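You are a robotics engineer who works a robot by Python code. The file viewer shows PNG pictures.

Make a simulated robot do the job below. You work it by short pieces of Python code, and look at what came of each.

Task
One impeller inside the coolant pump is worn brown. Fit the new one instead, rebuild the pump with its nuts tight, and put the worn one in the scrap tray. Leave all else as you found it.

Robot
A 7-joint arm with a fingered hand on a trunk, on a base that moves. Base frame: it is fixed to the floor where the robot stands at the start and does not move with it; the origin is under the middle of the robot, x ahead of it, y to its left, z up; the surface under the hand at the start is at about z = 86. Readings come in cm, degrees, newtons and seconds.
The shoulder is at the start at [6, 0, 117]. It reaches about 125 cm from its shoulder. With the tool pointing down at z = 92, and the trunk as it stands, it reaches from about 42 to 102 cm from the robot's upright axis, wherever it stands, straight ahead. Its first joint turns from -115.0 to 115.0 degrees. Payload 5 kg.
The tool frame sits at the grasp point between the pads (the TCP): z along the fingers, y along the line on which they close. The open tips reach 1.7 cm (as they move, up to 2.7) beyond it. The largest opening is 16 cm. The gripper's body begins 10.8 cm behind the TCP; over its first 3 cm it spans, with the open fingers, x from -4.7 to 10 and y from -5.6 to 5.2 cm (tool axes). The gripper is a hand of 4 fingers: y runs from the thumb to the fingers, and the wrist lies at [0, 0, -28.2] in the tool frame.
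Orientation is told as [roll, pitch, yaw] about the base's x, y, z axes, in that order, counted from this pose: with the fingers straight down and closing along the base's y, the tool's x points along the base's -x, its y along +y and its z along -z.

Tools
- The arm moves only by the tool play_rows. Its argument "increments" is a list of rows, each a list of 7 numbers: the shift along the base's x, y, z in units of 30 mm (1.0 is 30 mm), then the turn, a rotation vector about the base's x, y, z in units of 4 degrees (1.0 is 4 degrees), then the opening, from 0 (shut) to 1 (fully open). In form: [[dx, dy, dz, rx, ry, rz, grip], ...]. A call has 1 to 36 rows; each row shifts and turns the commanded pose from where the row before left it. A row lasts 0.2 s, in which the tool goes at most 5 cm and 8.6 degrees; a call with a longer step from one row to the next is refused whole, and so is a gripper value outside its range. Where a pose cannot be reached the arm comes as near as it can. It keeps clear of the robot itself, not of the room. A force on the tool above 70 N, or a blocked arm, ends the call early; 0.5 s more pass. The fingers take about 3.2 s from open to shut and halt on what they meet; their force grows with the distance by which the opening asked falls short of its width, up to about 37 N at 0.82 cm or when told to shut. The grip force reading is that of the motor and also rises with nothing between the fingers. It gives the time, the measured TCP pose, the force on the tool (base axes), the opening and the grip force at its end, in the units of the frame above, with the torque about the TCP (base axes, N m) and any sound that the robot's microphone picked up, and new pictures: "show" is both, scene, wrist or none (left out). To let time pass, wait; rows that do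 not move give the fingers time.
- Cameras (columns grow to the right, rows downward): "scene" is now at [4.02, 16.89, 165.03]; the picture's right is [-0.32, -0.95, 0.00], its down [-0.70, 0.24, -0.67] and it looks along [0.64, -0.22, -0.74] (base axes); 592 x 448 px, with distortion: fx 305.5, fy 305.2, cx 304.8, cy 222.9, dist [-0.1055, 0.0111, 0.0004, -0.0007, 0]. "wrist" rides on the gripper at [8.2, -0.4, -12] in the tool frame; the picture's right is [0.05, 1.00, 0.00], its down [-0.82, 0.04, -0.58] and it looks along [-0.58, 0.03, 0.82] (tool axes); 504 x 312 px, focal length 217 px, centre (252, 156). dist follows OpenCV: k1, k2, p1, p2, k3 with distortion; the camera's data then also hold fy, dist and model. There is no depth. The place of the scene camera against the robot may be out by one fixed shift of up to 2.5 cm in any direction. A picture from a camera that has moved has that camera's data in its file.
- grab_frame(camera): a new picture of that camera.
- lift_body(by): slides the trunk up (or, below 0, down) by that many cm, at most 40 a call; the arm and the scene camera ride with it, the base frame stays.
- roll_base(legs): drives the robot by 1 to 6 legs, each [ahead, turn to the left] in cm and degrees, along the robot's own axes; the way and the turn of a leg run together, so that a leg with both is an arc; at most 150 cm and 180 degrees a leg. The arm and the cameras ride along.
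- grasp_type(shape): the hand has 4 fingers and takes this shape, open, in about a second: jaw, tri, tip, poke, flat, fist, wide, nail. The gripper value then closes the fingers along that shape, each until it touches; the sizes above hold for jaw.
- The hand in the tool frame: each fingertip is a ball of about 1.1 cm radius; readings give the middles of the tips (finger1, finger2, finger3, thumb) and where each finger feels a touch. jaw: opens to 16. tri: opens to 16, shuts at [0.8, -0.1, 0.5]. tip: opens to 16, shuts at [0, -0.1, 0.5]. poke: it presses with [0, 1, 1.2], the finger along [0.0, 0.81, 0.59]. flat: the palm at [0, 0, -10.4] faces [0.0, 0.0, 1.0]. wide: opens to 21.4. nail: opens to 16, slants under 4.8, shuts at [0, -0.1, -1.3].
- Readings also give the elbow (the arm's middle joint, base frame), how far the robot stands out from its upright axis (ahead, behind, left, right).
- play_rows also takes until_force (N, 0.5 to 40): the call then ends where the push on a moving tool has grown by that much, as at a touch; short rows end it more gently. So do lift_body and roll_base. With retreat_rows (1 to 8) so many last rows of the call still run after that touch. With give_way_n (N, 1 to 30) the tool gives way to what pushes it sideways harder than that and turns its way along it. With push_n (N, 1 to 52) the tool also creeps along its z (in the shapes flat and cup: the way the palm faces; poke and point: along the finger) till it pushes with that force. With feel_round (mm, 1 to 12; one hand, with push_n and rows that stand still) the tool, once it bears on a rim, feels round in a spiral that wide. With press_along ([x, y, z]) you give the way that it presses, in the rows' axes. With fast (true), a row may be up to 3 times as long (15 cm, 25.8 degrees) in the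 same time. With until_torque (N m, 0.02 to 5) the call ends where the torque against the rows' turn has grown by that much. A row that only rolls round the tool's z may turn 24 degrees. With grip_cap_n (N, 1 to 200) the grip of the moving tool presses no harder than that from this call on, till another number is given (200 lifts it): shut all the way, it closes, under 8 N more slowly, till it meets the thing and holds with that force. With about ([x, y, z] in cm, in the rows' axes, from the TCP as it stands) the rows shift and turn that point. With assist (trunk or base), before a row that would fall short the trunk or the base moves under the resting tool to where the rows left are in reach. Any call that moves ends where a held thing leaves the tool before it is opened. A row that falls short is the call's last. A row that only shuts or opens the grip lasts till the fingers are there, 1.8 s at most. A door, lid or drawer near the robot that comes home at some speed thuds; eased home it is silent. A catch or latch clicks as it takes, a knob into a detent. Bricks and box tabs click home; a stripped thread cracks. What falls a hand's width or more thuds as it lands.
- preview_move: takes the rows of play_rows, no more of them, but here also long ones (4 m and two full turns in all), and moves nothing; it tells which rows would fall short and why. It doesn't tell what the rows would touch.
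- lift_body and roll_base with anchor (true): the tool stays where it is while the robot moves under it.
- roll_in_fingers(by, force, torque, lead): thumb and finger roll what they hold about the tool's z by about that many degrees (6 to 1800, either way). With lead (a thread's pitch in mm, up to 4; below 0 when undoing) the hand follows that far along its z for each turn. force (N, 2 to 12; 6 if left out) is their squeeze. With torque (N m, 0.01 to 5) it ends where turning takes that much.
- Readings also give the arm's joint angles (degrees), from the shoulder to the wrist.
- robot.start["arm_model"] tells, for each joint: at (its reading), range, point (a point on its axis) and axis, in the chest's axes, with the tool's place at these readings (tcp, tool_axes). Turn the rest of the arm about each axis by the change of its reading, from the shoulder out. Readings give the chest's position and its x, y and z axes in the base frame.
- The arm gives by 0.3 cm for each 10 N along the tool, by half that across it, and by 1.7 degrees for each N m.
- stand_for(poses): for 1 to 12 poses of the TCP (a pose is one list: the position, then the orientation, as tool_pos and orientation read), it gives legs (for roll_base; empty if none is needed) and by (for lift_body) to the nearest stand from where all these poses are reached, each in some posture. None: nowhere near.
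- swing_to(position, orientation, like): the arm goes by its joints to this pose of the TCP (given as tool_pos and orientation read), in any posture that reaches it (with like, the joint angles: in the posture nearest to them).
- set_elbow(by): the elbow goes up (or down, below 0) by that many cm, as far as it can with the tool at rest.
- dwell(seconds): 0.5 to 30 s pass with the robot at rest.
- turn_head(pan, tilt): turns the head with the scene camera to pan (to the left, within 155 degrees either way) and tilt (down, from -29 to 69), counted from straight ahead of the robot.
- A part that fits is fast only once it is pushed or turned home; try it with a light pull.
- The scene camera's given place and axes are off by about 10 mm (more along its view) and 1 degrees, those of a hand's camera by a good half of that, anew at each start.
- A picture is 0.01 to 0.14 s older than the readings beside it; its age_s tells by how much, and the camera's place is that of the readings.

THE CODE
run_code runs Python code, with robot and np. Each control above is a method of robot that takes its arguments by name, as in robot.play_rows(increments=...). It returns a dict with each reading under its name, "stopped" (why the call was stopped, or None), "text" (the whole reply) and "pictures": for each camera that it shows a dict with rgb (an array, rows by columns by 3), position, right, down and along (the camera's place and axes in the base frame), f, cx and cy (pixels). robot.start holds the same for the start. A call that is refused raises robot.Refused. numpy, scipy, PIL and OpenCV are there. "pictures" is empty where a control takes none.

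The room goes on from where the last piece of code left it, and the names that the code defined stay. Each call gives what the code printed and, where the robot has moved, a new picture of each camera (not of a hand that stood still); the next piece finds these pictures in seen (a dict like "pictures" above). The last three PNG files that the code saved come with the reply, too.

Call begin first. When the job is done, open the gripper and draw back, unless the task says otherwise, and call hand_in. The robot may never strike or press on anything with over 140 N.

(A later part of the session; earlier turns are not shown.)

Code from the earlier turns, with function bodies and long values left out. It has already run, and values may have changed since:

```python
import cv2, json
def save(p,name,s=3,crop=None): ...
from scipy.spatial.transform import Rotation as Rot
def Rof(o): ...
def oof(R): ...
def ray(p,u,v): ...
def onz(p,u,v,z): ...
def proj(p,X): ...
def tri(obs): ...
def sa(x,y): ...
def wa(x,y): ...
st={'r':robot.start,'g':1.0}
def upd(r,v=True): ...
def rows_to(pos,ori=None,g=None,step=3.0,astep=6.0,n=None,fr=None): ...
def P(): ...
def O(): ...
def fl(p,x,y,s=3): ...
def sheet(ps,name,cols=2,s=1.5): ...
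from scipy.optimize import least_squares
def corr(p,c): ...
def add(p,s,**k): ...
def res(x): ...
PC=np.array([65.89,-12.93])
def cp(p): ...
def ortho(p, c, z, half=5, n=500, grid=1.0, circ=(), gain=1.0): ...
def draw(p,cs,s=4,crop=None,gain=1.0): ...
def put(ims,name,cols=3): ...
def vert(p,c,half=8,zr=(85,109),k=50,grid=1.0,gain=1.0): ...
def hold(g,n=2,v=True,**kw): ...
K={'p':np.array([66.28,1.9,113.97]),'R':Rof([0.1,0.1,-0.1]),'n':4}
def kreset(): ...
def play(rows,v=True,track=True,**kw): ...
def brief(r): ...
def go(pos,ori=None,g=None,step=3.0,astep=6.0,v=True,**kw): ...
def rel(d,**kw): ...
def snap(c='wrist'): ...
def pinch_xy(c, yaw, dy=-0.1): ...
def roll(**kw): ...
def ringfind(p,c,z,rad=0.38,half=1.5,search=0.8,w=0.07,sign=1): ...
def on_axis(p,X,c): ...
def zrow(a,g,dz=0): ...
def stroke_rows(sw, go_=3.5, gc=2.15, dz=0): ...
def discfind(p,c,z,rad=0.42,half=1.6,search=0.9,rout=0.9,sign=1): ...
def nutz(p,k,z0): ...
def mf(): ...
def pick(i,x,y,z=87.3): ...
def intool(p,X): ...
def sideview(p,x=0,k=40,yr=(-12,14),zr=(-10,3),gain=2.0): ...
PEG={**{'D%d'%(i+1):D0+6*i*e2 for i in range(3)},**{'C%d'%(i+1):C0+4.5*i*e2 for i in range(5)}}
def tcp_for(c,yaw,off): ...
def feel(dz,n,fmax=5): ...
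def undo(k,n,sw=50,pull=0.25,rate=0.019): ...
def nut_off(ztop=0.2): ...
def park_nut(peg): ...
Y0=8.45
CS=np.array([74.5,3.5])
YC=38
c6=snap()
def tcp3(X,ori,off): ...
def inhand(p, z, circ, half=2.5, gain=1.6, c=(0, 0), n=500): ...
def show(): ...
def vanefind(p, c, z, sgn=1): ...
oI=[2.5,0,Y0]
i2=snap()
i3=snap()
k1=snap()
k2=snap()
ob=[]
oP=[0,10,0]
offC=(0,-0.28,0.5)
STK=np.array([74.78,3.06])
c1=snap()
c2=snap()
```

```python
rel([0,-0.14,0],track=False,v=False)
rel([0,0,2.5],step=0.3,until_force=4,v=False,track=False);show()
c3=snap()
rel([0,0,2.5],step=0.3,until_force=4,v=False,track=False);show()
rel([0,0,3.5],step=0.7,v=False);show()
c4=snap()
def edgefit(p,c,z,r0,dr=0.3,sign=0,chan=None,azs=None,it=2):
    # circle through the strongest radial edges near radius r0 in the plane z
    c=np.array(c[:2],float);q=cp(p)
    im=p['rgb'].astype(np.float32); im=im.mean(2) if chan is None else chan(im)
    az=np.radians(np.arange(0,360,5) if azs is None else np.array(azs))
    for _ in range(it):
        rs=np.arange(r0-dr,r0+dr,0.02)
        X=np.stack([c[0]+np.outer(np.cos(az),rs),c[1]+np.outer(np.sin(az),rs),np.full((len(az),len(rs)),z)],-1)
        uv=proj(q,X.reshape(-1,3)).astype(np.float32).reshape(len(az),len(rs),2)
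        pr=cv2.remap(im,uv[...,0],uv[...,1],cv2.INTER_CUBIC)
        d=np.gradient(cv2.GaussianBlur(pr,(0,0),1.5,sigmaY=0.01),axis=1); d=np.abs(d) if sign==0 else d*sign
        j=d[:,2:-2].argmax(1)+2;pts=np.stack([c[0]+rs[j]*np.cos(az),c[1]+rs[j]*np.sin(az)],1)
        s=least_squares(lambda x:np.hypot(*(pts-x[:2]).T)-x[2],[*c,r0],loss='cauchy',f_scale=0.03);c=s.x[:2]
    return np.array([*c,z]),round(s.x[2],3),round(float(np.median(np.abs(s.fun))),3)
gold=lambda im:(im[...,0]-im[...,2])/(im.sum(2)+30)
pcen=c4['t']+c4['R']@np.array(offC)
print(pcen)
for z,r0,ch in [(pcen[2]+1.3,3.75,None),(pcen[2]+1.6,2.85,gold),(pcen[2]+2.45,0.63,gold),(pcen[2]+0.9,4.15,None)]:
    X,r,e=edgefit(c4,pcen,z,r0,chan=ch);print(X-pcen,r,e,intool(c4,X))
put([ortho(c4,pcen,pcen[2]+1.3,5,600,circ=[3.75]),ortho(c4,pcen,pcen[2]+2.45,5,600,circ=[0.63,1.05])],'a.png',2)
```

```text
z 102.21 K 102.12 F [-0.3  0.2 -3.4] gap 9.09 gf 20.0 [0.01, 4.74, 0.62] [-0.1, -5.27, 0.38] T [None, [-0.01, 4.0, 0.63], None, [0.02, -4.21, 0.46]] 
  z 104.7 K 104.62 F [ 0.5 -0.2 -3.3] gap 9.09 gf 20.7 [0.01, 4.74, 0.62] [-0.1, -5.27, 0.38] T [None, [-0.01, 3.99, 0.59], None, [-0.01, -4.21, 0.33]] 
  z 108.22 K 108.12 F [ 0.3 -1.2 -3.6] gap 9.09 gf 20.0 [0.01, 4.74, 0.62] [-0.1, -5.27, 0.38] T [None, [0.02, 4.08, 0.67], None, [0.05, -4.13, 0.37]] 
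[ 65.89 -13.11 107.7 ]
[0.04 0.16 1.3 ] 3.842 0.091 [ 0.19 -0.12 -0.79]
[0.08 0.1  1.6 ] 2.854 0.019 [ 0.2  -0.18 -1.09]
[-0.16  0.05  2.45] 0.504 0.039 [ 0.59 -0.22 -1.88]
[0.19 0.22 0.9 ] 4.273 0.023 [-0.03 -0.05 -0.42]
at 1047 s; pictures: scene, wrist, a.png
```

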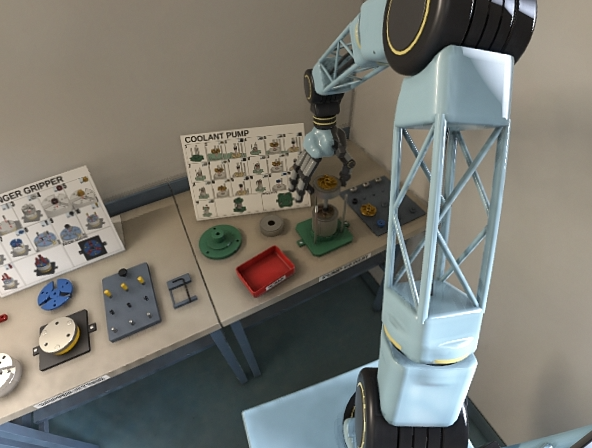

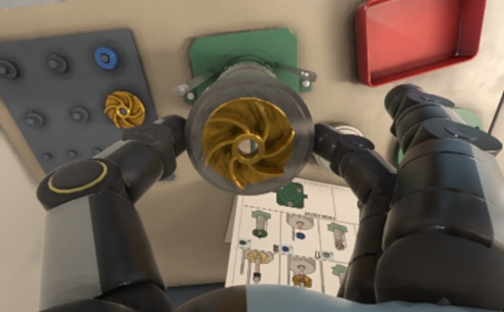

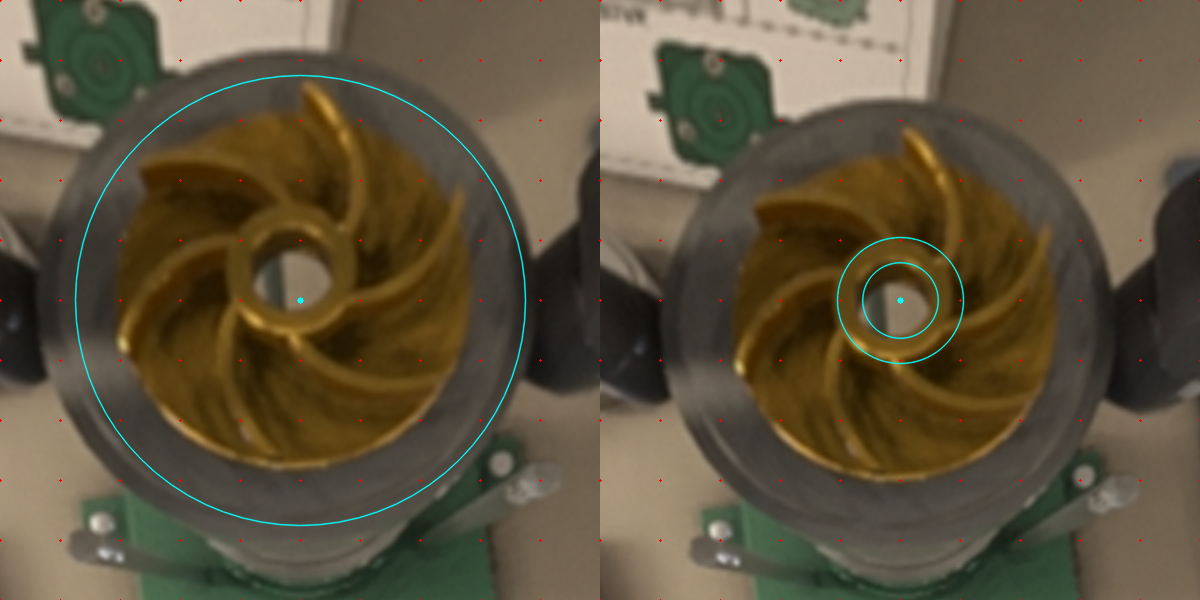

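```python
offC=(-0.05,-0.1,0.5)
oQ=[0,10,30]
go(tcp3([*STK,107.7],oQ,offC),oQ,step=0.8,astep=1.5,v=False);show()
go(tcp3([*STK,92],oQ,offC),oQ,step=1,v=False);show()
c5=snap()
pcen=c5['t']+c5['R']@np.array(offC)
print(pcen,edgefit(c5,pcen,pcen[2]+1.6,2.85,chan=gold),edgefit(c5,pcen,pcen[2]+0.8,4.15))
go(tcp3([*STK,90.6],oQ,offC),oQ,step=0.4,v=False,until_force=3);show()
go(tcp3([*STK,89.5],oQ,offC),oQ,step=0.08,v=False,until_force=4);show()
c6=snap();print(c6['t']+c6['R']@np.array(offC))
put([draw(c5,[],4,(140,30,360,220),1.3),draw(c6,[],4,(140,30,360,220),1.3)],'a.png',2)
```

```text
z 108.12 K 108.2 F [-0.3 -0.2 -3.3] gap 9.09 gf 19.6 [0.01, 4.74, 0.62] [-0.1, -5.27, 0.38] T [None, [-0.06, 4.03, 0.64], None, [-0.04, -4.17, 0.34]] 
  z 92.5 K 92.5 F [ 0.5  0.8 -2.9] gap 9.09 gf 19.8 [0.01, 4.74, 0.62] [-0.1, -5.27, 0.38] T [None, [-0.02, 4.02, 0.64], None, [-0.01, -4.15, 0.38]] 
[74.83  3.04 92.03] (array([74.88,  2.97, 93.63]), np.float64(2.858), 0.028) (array([74.97,  3.16, 92.83]), np.float64(4.313), 0.03)
  z 91.09 K 91.1 F [-0.1 -0.3 -2.9] gap 9.09 gf 19.8 [0.01, 4.74, 0.62] [-0.1, -5.27, 0.38] T [None, [0.04, 3.95, 0.64], None, [-0.04, -4.25, 0.38]] 
  z 90.26 K 90.26 F [-0.3 -0.7 -1.4] gap 9.08 gf 20.4 [0.01, 4.74, 0.62] [-0.1, -5.27, 0.38] T [None, [-0.01, 3.96, 0.58], None, [-0.04, -4.16, 0.41]] 
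[74.88  2.96 89.75]
at 1060 s; pictures: scene, wrist, a.png
```

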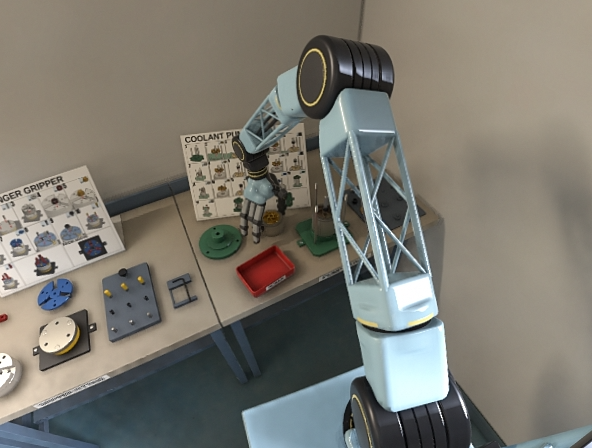

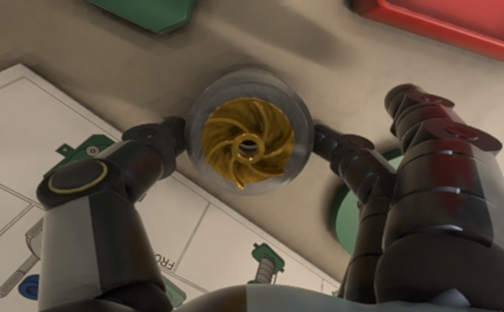

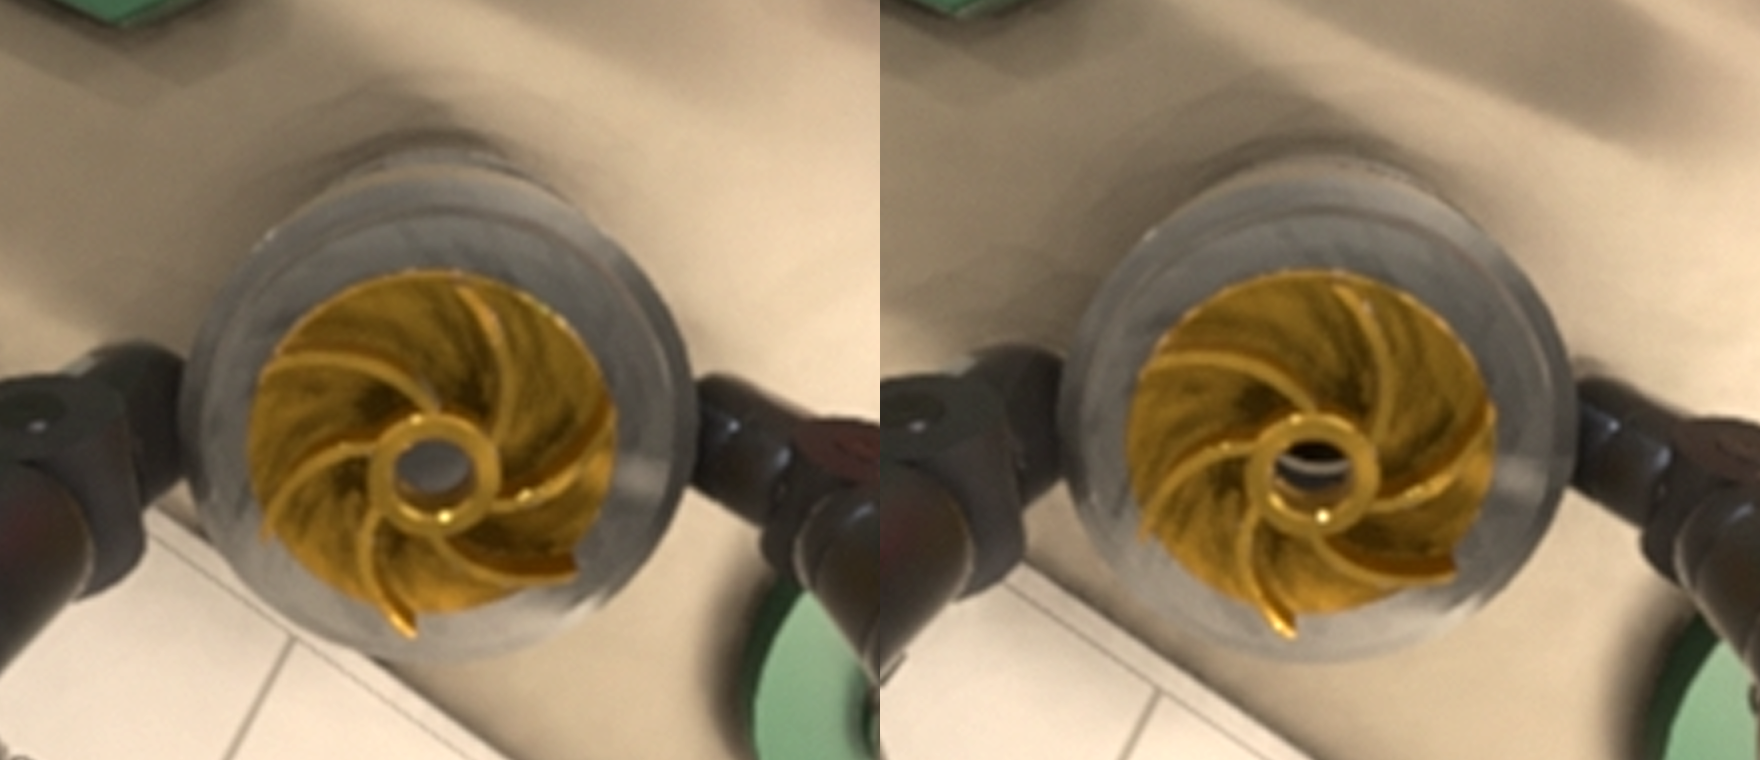

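```python
feel(-0.08,1)
hold(10.4/16,3,v=False);show()
rel([0,0,4],step=1,v=False);c7=snap()
go([*K['p'][:2],110],v=False)
go([*PC,110],Y0,g=7/16,v=False)
go([PC[0]+1,PC[1],104.5],Y0);s1=snap()
put([draw(s1,[],5,(60,10,340,170))],'a.png',1)
put([ortho(c7,STK,91.15,5,600,circ=[3.75]),ortho(s1,PC,98,5,600,circ=[2.85])],'b.png',2)
```

```text
90.18 [74.9, 3.05, 90.26] [ 0.4  -0.31 -1.2 ] gap 9.08 19.9 [None, [0.02, 3.96, 0.62], None, [0.01, -4.24, 0.37]] 
  z 90.18 K 90.18 F [ 0.17 -0.32 -0.11] gap 10.59 gf 0.1 [0.03, 6.17, 0.58] [0.02, -6.83, 0.43] T None 
pos [66.61, -12.87, 104.61] K [ 66.83 -12.92 104.52] ori [-0.2, 0.1, 8.5] F [0.3, -0.4, -0.3] M [-0.01, -0.01, 0.01] gap 6.99 gf 0.1 stop None t 1068.9
at 1069 s; pictures: scene, wrist, a.png, b.png
```

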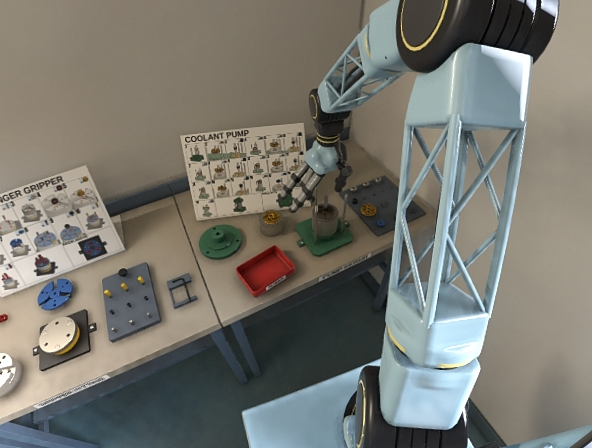

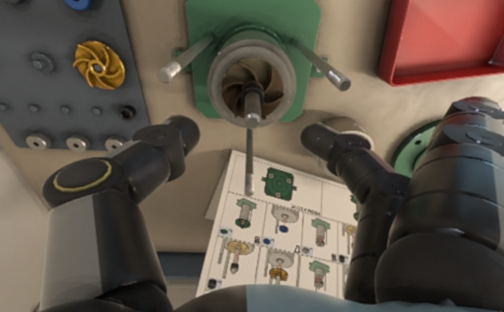

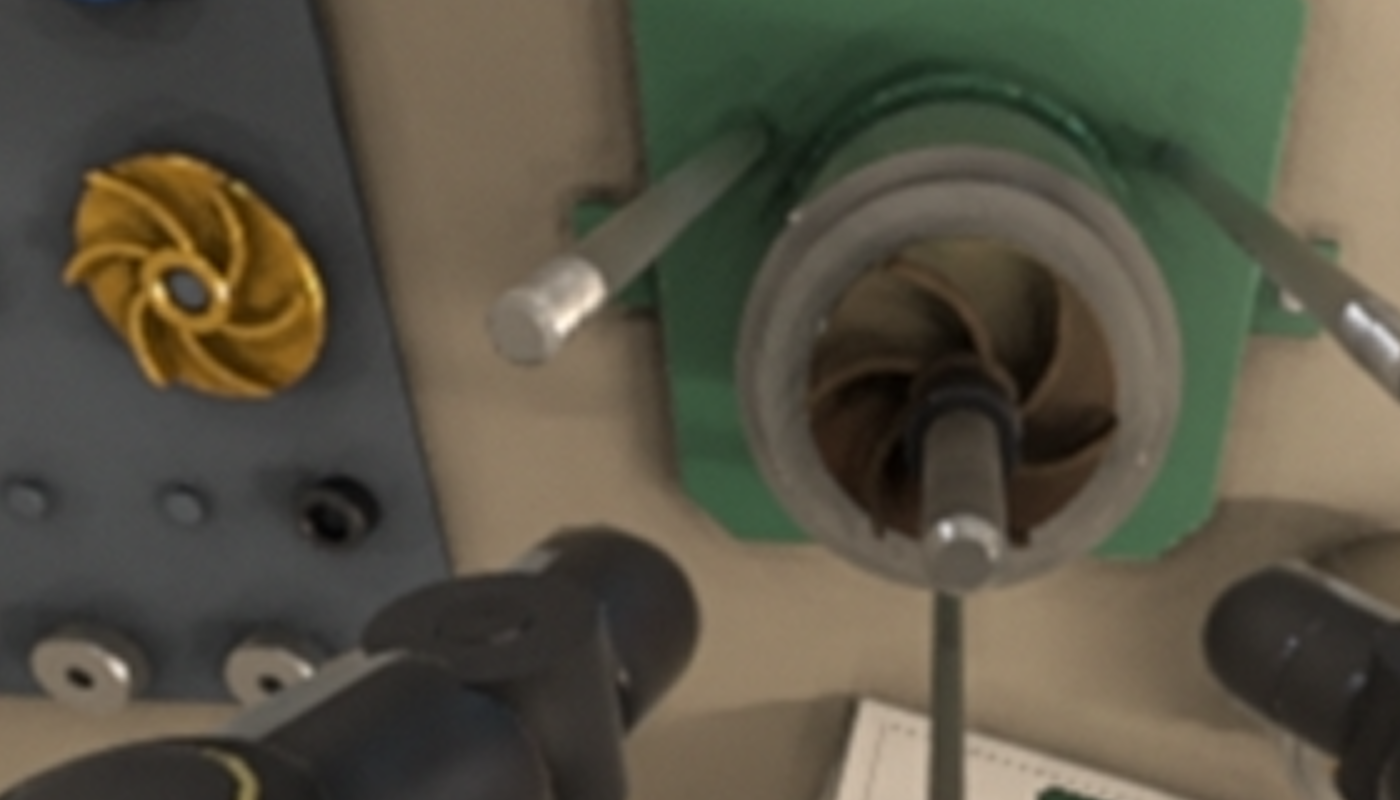

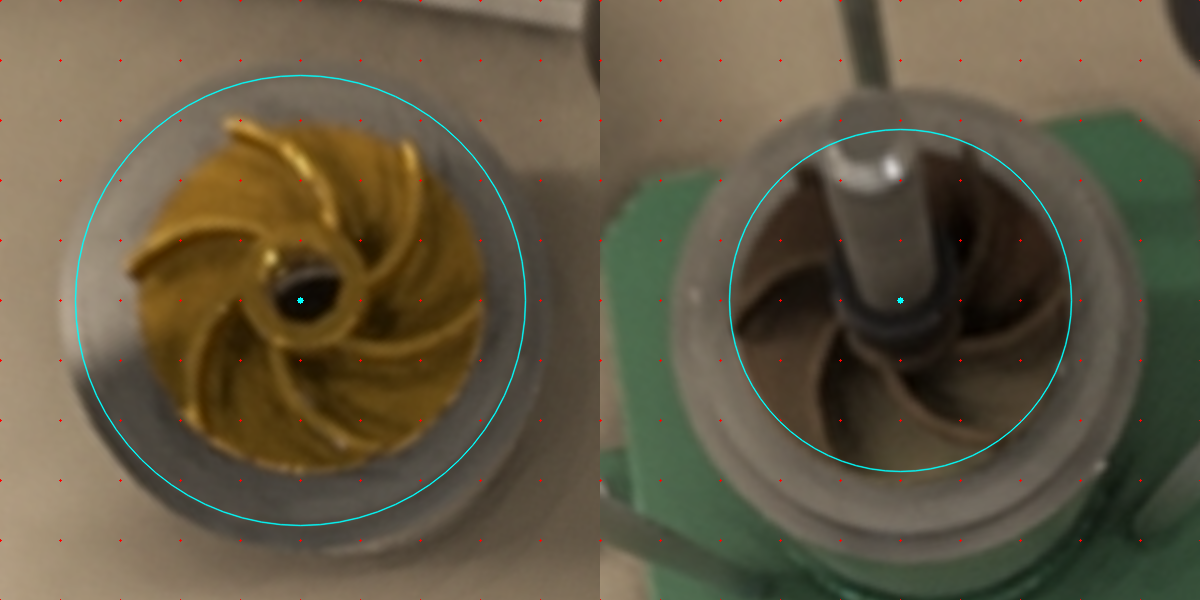

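```python
go([*PC,111],Y0,v=False)
upd(robot.grasp_type(shape='nail'),False);st['g']=1
hold(3.0/16,2,v=False)
oS2=[0,5,1];offS=(0,-0.12,-1.3)
go(tcp3([*PC,107],oS2,offS),oS2,v=False)
go(tcp3([*PC,100.5],oS2,offS),oS2,step=0.6,until_force=3,v=False);show()
go(tcp3([*PC,98.9],oS2,offS),oS2,step=0.1,until_force=2,v=False);show()
b1=snap()
put([draw(b1,[],6,(170,80,330,210),1.6)],'a.png',1)
```

```text
z 99.3 K 99.22 F [-0.7 -0.8  0.5] gap 3.05 gf 0.0 [-0.09, 2.46, -1.14] [-0.02, -2.81, -1.38] T None 
  z 97.86 K 97.86 F [ 0.6 -0.1  0.9] gap 3.05 gf 0.1 [-0.09, 2.46, -1.14] [-0.02, -2.81, -1.38] T [None, [-0.59, 1.89, -0.13], None, None]
at 1082 s; pictures: scene, wrist, a.png
```

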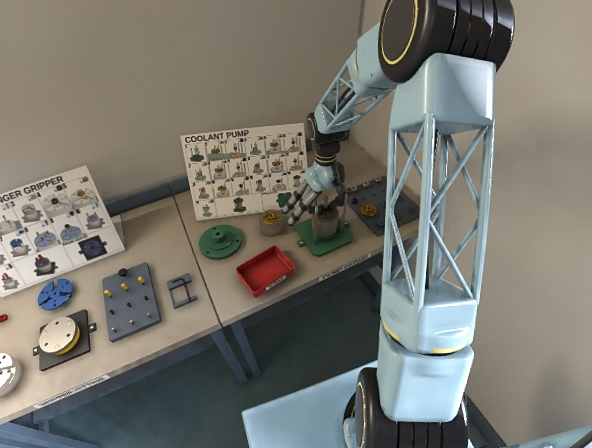

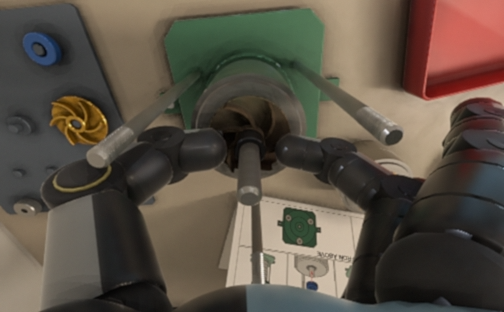

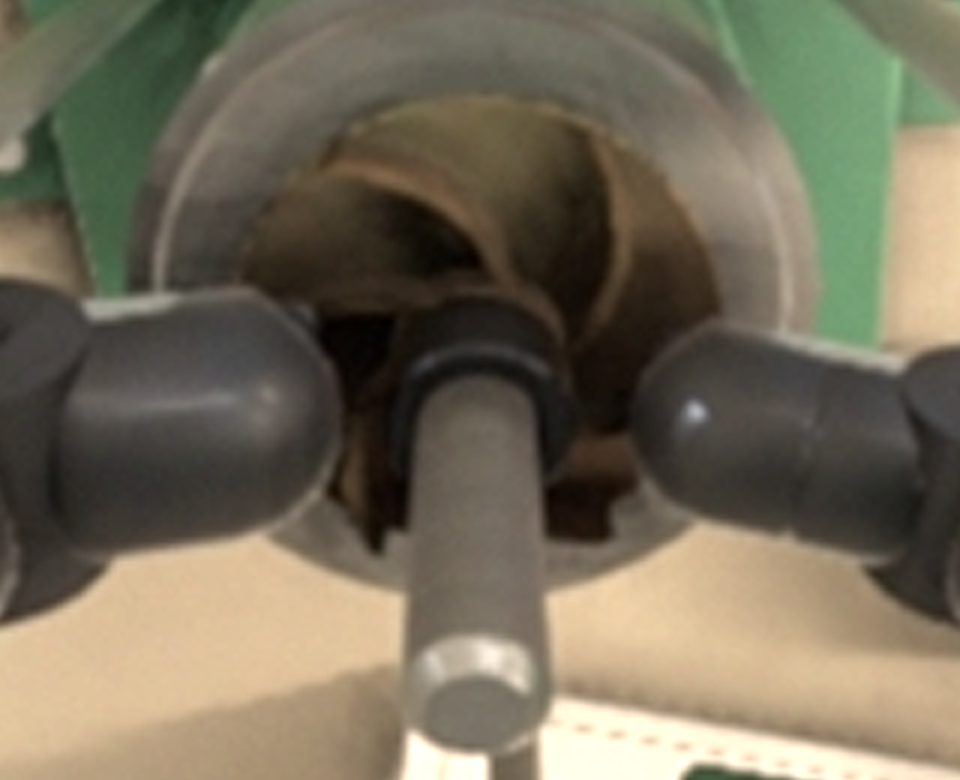

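```python
rel([0,0,0.1],track=False,v=False)
hold(0.9/16,3,grip_cap_n=9,v=False);show()
b2=snap()
for i in range(4):
    play([zrow(0,st['g'],0.25)]+[zrow(0,st['g'])]*3,v=False,track=False);show()
b3=snap()
rel([0,0,3.0],step=0.3,until_force=4,track=False,v=False);show()
b4=snap()
put([draw(b,[],4,(180,90,320,210),1.8) for b in (b2,b3,b4)],'a.png',3)
```

```text
z 98.09 K 97.96 F [-0.24 -0.18  0.08] gap 1.49 gf 8.4 [-0.06, 1.59, -1.32] [0.05, -2.22, -1.47] T [None, [0.01, 0.8, -1.22], None, [0.0, -1.1, -1.31]] 
  z 98.4 K 98.21 F [-0.16  0.13  0.11] gap 1.49 gf 8.8 [-0.06, 1.59, -1.32] [-0.06, -2.22, -1.36] T [None, [-0.05, 0.78, -1.14], None, [0.01, -1.09, -1.37]] 
  z 98.58 K 98.46 F [ 0.15  0.12 -0.19] gap 1.49 gf 9.4 [-0.06, 1.59, -1.32] [-0.06, -2.22, -1.36] T [None, [0.0, 0.86, -1.25], None, [-0.04, -1.04, -1.35]] 
  z 98.87 K 98.71 F [0.17 0.4  0.1 ] gap 1.49 gf 8.7 [-0.06, 1.59, -1.32] [-0.06, -2.22, -1.36] T [None, [-0.03, 0.8, -1.32], None, [0.05, -1.02, -1.34]] 
  z 99.09 K 98.96 F [-0.12 -0.02 -0.15] gap 1.49 gf 9.4 [-0.06, 1.59, -1.32] [-0.06, -2.22, -1.36] T [None, [-0.04, 0.8, -1.32], None, [0.0, -1.09, -1.34]] 
  z 102.03 K 101.96 F [ 0.1  0.3 -1.1] gap 1.47 gf 9.2 [-0.06, 1.59, -1.32] [-0.08, -2.15, -1.43] T [None, [0.02, 0.81, -1.29], None, [-0.01, -1.09, -1.36]]
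at 1090 s; pictures: scene, wrist, a.png
```

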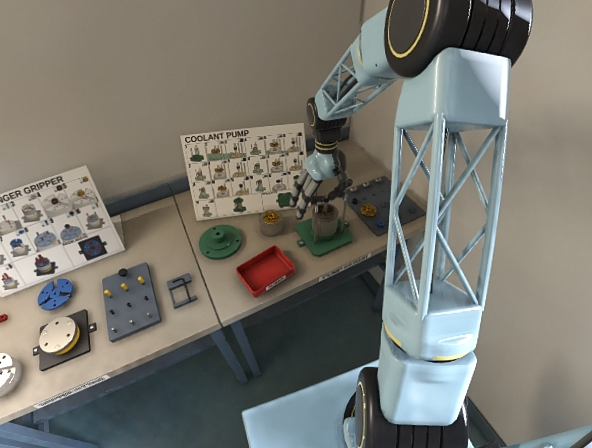

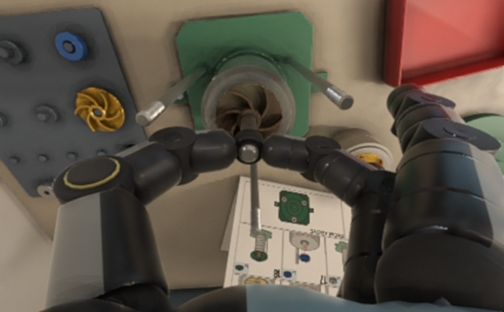

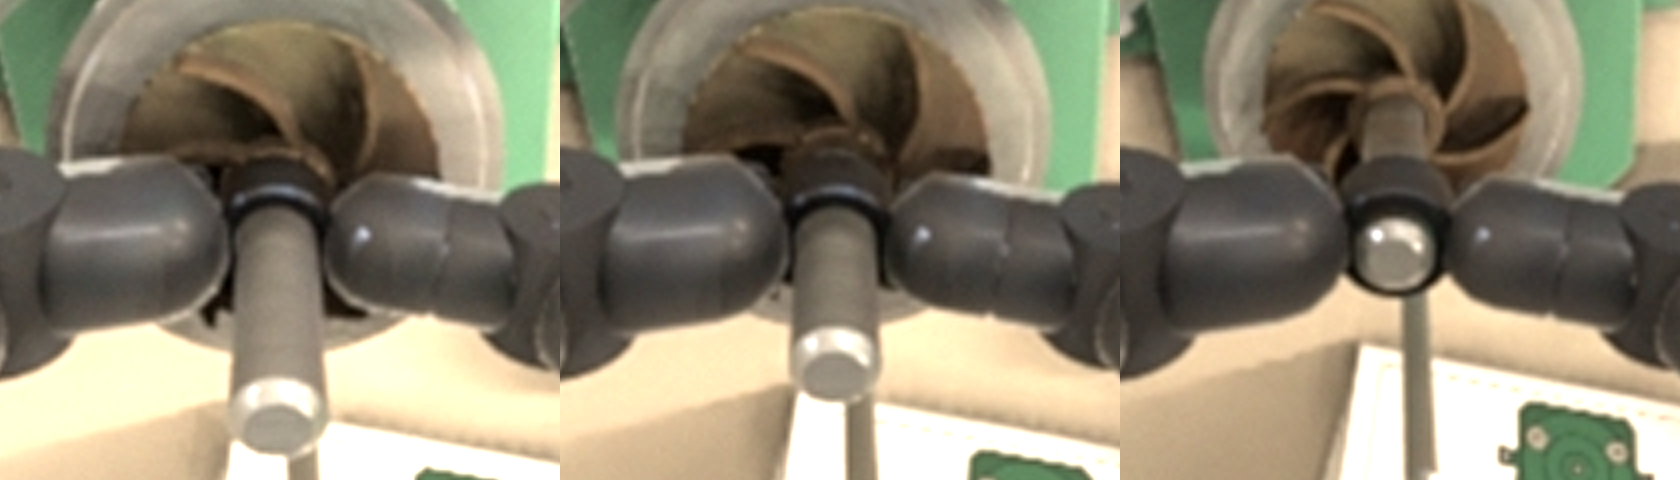

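```python
rel([0,0,2.4],step=0.3,until_force=4,track=False,v=False);show()
rel([0,0,3.6],step=1,v=False)
oA=[2,5,58]
go([63,-32,108],[0,5,35],step=2,astep=4,v=False)
offS2=(0.08,-0.13,-0.1)
go(tcp3([*PEG['A2'],100],oA,offS2),oA,step=2,astep=4,v=False)
go(tcp3([*PEG['A2'],91.5],oA,offS2),oA,step=1.5,v=False);show()
b6=snap()
Xs=b6['t']+b6['R']@np.array(offS2)
put([ortho(b6,Xs,Xs[2]+1.3,2.5,circ=[0.93,0.62],gain=2.2),ortho(b6,Xs,Xs[2],2.5,circ=[0.93,0.62],gain=2.2),ortho(b6,PEG['A2'],88.05,2.5,circ=[0.47],gain=2.2)],'a.png',3)
```

```text
z 104.59 K 104.36 F [-0.3 -0.1 -0.6] gap 1.47 gf 8.8 [-0.06, 1.59, -1.32] [-0.08, -2.15, -1.43] T [None, [0.01, 0.74, -1.36], None, [0.01, -1.12, -1.42]] 
  z 91.56 K 91.43 F [-0.7  0.1 -0.6] gap 1.47 gf 9.0 [-0.06, 1.59, -1.32] [-0.08, -2.15, -1.43] T [None, [0.05, 0.88, -1.27], None, [-0.01, -1.15, -1.43]]
at 1100 s; pictures: scene, wrist, a.png
```

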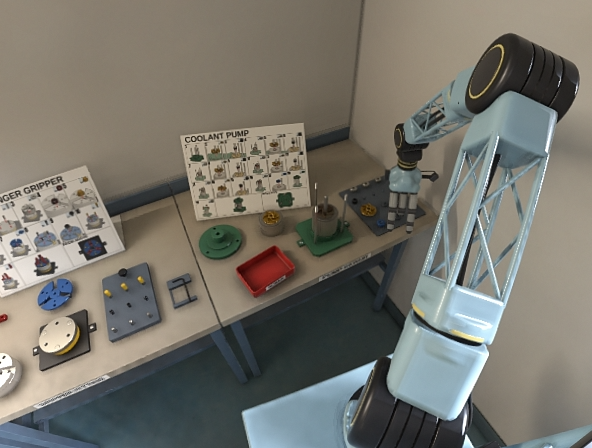

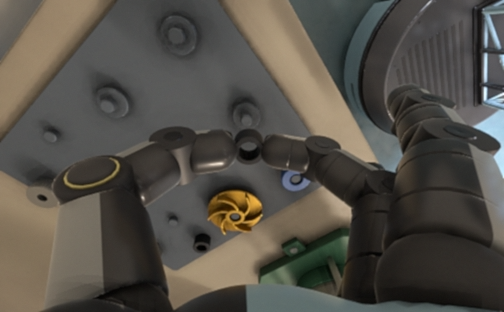

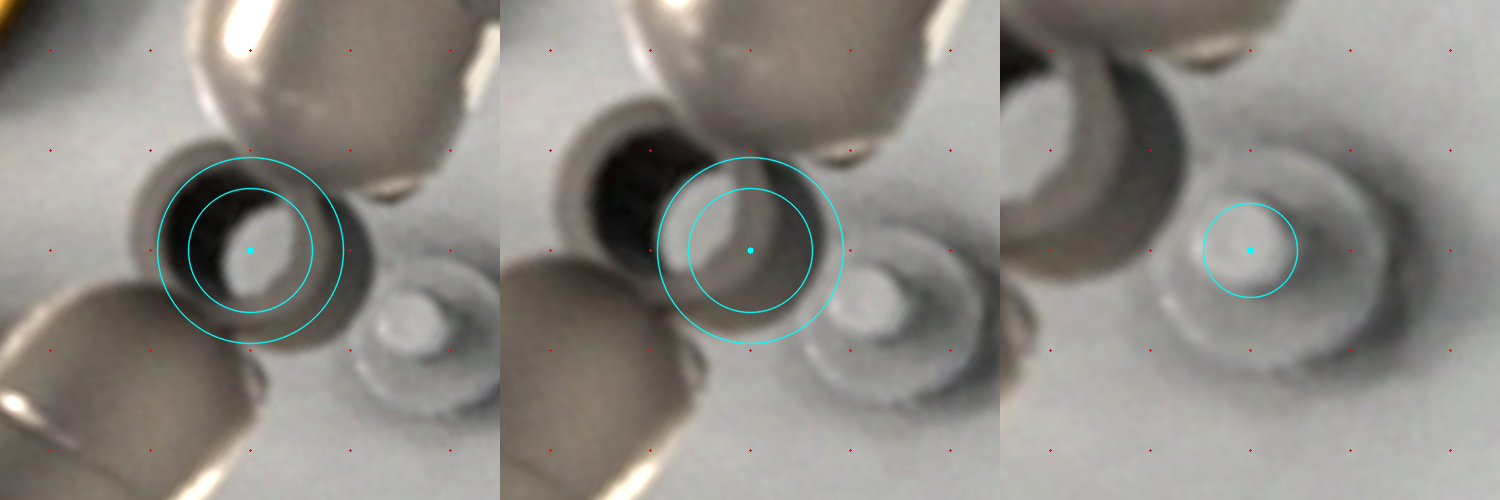

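```python
offS2=(-0.11,-0.13,-0.1)
A2=PEG['A2']+[0.03,0.03]
go(tcp3([*A2,88.7],oA,offS2),oA,step=0.5,until_force=2.5,v=False);show()
b7=snap()
go(tcp3([*A2,87.35],oA,offS2),oA,step=0.1,until_force=2.0,v=False);show()
b8=snap()
put([draw(b7,[],5,(160,70,330,200),1.8),draw(b8,[],5,(160,70,330,200),1.8)],'a.png',2)
```

```text
z 88.71 K 88.63 F [ 0.7 -0.3  0. ] gap 1.47 gf 9.0 [-0.06, 1.59, -1.32] [-0.08, -2.15, -1.43] T [None, [0.02, 0.8, -1.33], None, [-0.11, -1.16, -1.39]] 
  z 87.34 K 87.28 F [-0.2  0.2  1.4] gap 1.48 gf 9.7 [-0.06, 1.59, -1.32] [-0.06, -2.05, -1.52] T [None, [0.01, 0.81, -1.37], [-3.11, 9.53, 1.41], [-0.02, -1.06, -1.39]]
at 1105 s; pictures: scene, wrist, a.png
```

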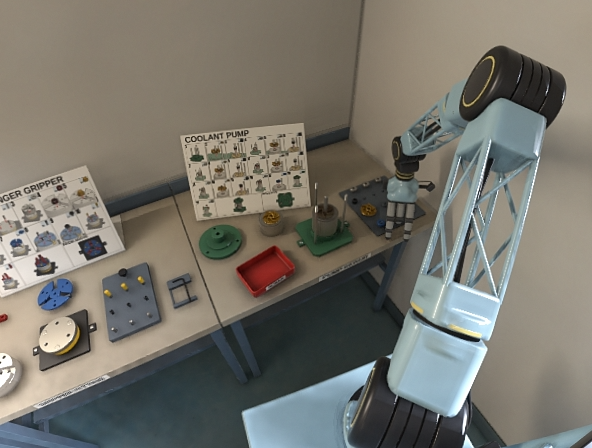

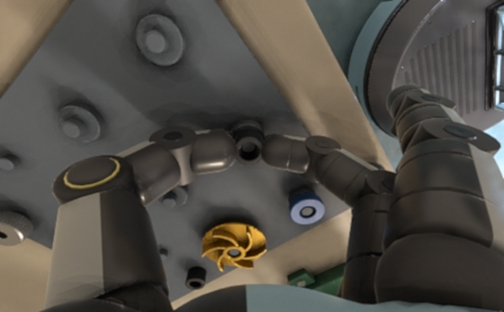

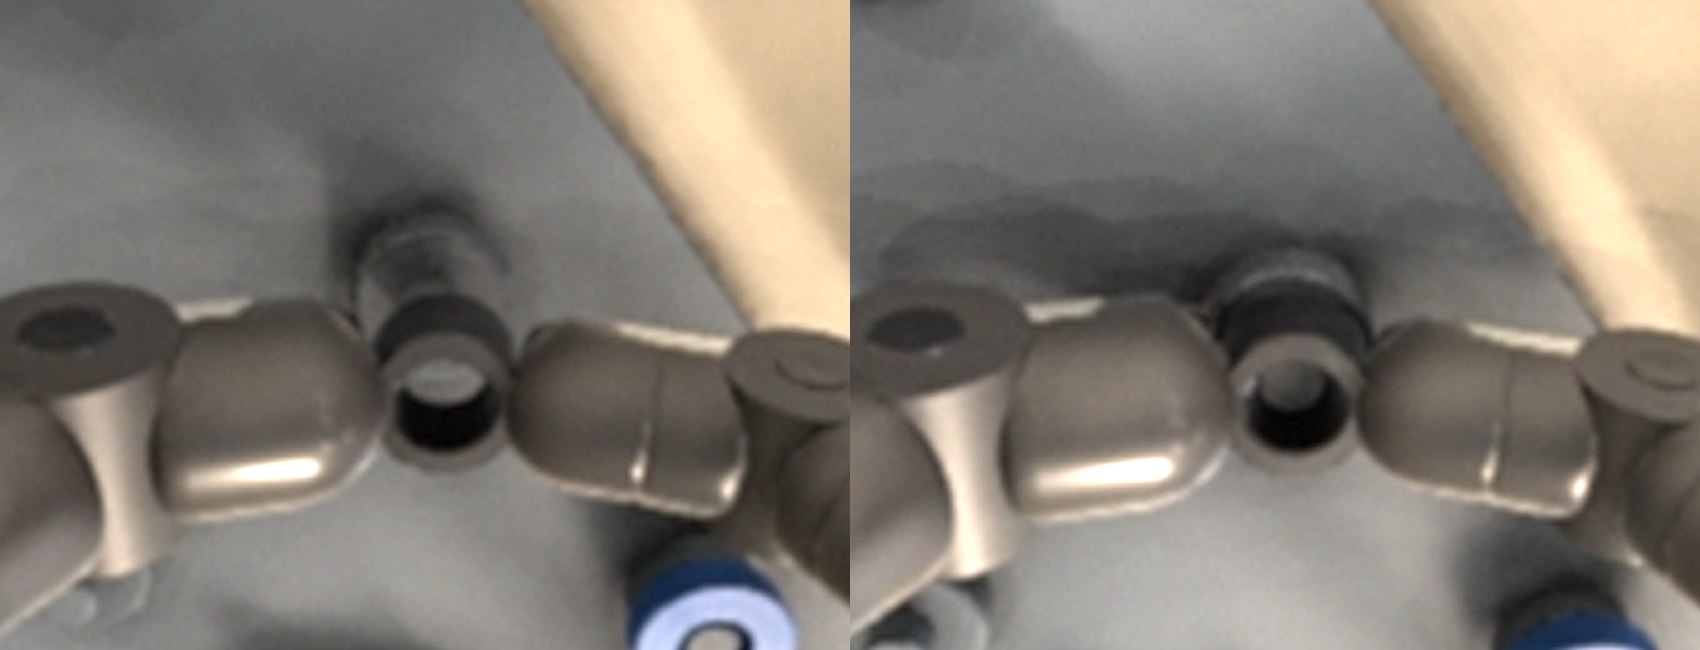

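```python
hold(2.8/16,2,v=False)
rel([0,0,3],step=0.6,v=False);b9=snap()
go([*K['p'][:2],111],58,v=False)
upd(robot.grasp_type(shape='tip'),False);st['g']=1
go([62,-25,113],0,g=6.4/16,v=False)
go([60,10,108],[0,10,17],v=False);t1=snap()
go([57,11,104],[0,10,-60],v=False);t2=snap()
go([57,11,112],[0,0,-60],v=False)
sheet([t1,t2,b9],'a.png',2,1.6)
oW=[0,75,-111.55]
print(robot.preview_move(increments=rows_to([*PC,114],[0,0,-111.55],fr=(K['p'],oof(K['R'])),n=1)+rows_to([*PC,114],oW,fr=(np.r_[PC,114],[0,0,-111.55]),n=3)+rows_to([*PC,98],oW,fr=(np.r_[PC,114],oW),n=2)+rows_to([*PC,112],oW,fr=(np.r_[PC,98],oW),n=1)+rows_to([57,11,112],oW,fr=(np.r_[PC,112],oW),n=2)+rows_to([57,11,91],oW,fr=(np.r_[57,11,112],oW),n=2))['text'])
```

```text
every row is in reach
fingertips at the last pose, as now bent (base frame): [[68.4, 5.7, 94.3], [61.1, 10.0, 90.8], [67.7, 4.5, 88.4], [52.9, 13.0, 90.9]]
at 1120 s; pictures: scene, wrist, a.png
```

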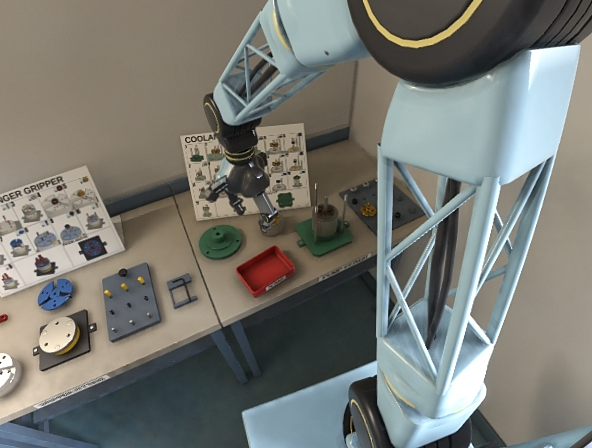

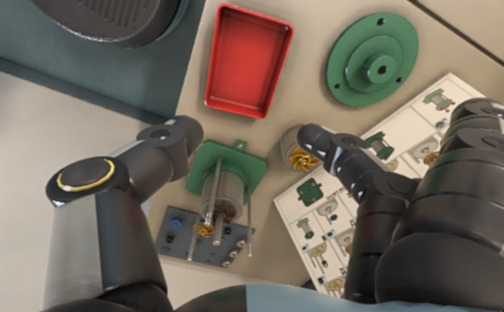

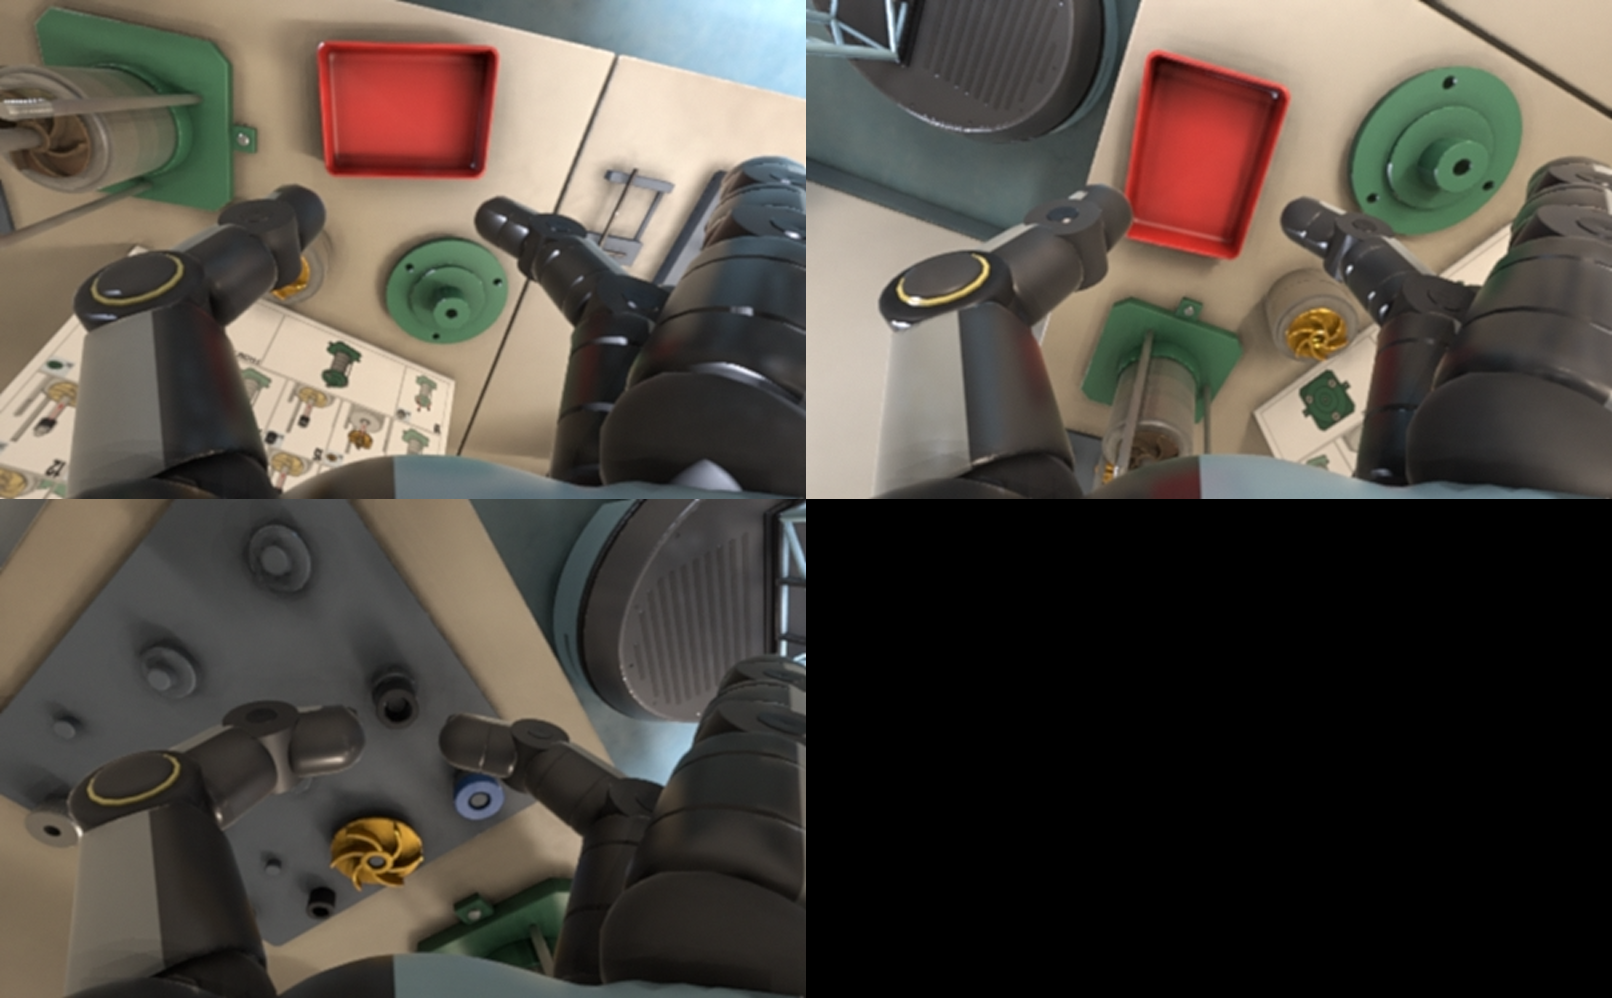

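```python
def px(p,x,y,s): return (cp(p),(x+.5)/s-.5,(y+.5)/s-.5)
TR=[]
for a,b in [((320,43),(1126,237)),((496,48),(1151,52)),((485,177),(1289,91)),((328,174),(1238,259))]:
    X,e=tri([px(t1,*a,1.6),px(t2,b[0]-806,b[1],1.6)]);TR.append(X);print(X,e)
TC=np.mean(TR,0);print(TC)
go([*PC,116],[0,0,-111.55],v=False);print(st['r']['elbow'],st['r']['joint angles'])
for th in [25,50,75]:
    go([*PC,116],[0,th,-111.55],astep=4);print(st['r']['elbow'],st['r']['joint angles'])
```

```text
[54.54  1.71 90.59] [0.29, 0.29]
[49.79 15.04 89.24] [0.1, 0.1]
[59.43 18.16 91.2 ] [0.02, 0.02]
[64.4   4.7  89.59] [0.13, 0.13]
[57.04  9.9  90.16]
[24.48, -4.61, 163.3] [14.5, 17.4, 2.8, 102.1, -0.7, 60.7, 10.1]
pos [65.93, -12.84, 115.97] K [ 65.9  -12.92 116.  ] ori [-0.1, 24.8, -111.6] F [0.8, -0.2, -0.3] M [0.01, 0.01, -0.01] gap 6.45 gf 0.1 stop None t 1124.1
[23.26, -9.09, 163.33] [29.2, 18.1, 7.1, 105.1, 26.3, 60.1, -14.7]
pos [65.85, -12.9, 115.99] K [ 65.88 -12.93 116.  ] ori [0.0, 50.0, -111.9] F [-0.8, -0.6, 0.0] M [0.02, -0.01, 0.0] gap 6.45 gf 0.1 stop None t 1126.0
[24.24, -15.77, 160.86] [42.9, 23.9, 12.9, 107.6, 48.5, 68.3, -35.6]
pos [65.9, -13.11, 115.86] K [ 65.89 -12.96 115.98] ori [0.2, 74.9, -111.5] F [0.3, 0.4, 0.8] M [-0.02, 0.0, -0.02] gap 6.45 gf 0.1 stop None t 1127.9
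[26.65, -23.61, 156.08] [51.3, 34.0, 17.7, 108.5, 62.6, 80.3, -49.6]
at 1128 s; pictures: scene, wrist
```

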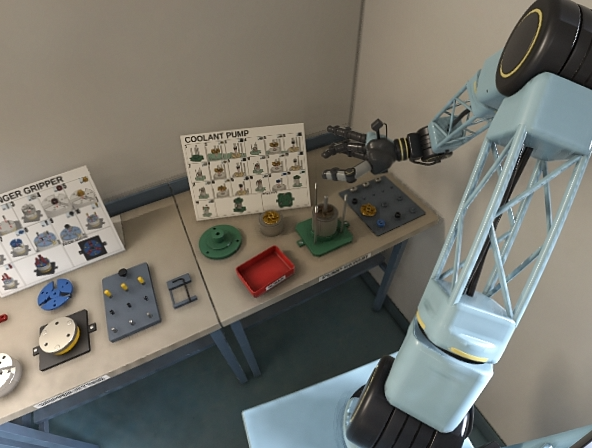

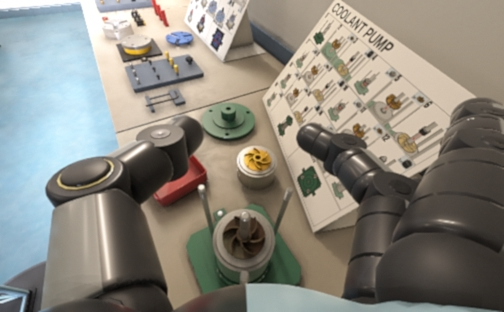

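```python
fwd=np.array([np.cos(np.radians(68.45)),np.sin(np.radians(68.45)),0])
oW2=list(oof(Rot.from_rotvec(fwd*1.5,degrees=True).as_matrix()@Rof([0,75,-111.55])))
offW=(0,-0.12,0.5)
go(tcp3([*PC,108],oW2,offW),oW2,step=1.5,v=False);show();w1_=snap()
go(tcp3([*PC,102],oW2,offW),oW2,step=0.5,until_force=3,v=False);show();w2_=snap()
go(tcp3([*PC,99],oW2,offW),oW2,step=0.4,until_force=3,v=False);show();w3_=snap()
print(st['r']['elbow'])
put([draw(w,[],2,gain=1.2) for w in(w2_,w3_)],'a.png',1)
put([ortho(w3_,PC,98.0,6,700,circ=[2.85],gain=1.5)],'b.png',1)
```

```text
z 108.19 K 108.14 F [ 0.1  0.  -1. ] gap 6.45 gf 0.0 [-0.05, 4.19, 0.6] [-0.1, -4.49, 0.39] T None 
  z 102.08 K 102.12 F [0.1 1.1 0.3] gap 6.45 gf 0.0 [-0.05, 4.19, 0.6] [-0.1, -4.49, 0.39] T None 
  z 99.06 K 99.12 F [ 0.5 -0.4  0.6] gap 6.45 gf 0.1 [-0.05, 4.19, 0.6] [-0.1, -4.49, 0.39] T None 
[33.17, -30.79, 145.65]
at 1135 s; pictures: scene, wrist, a.png, b.png
```

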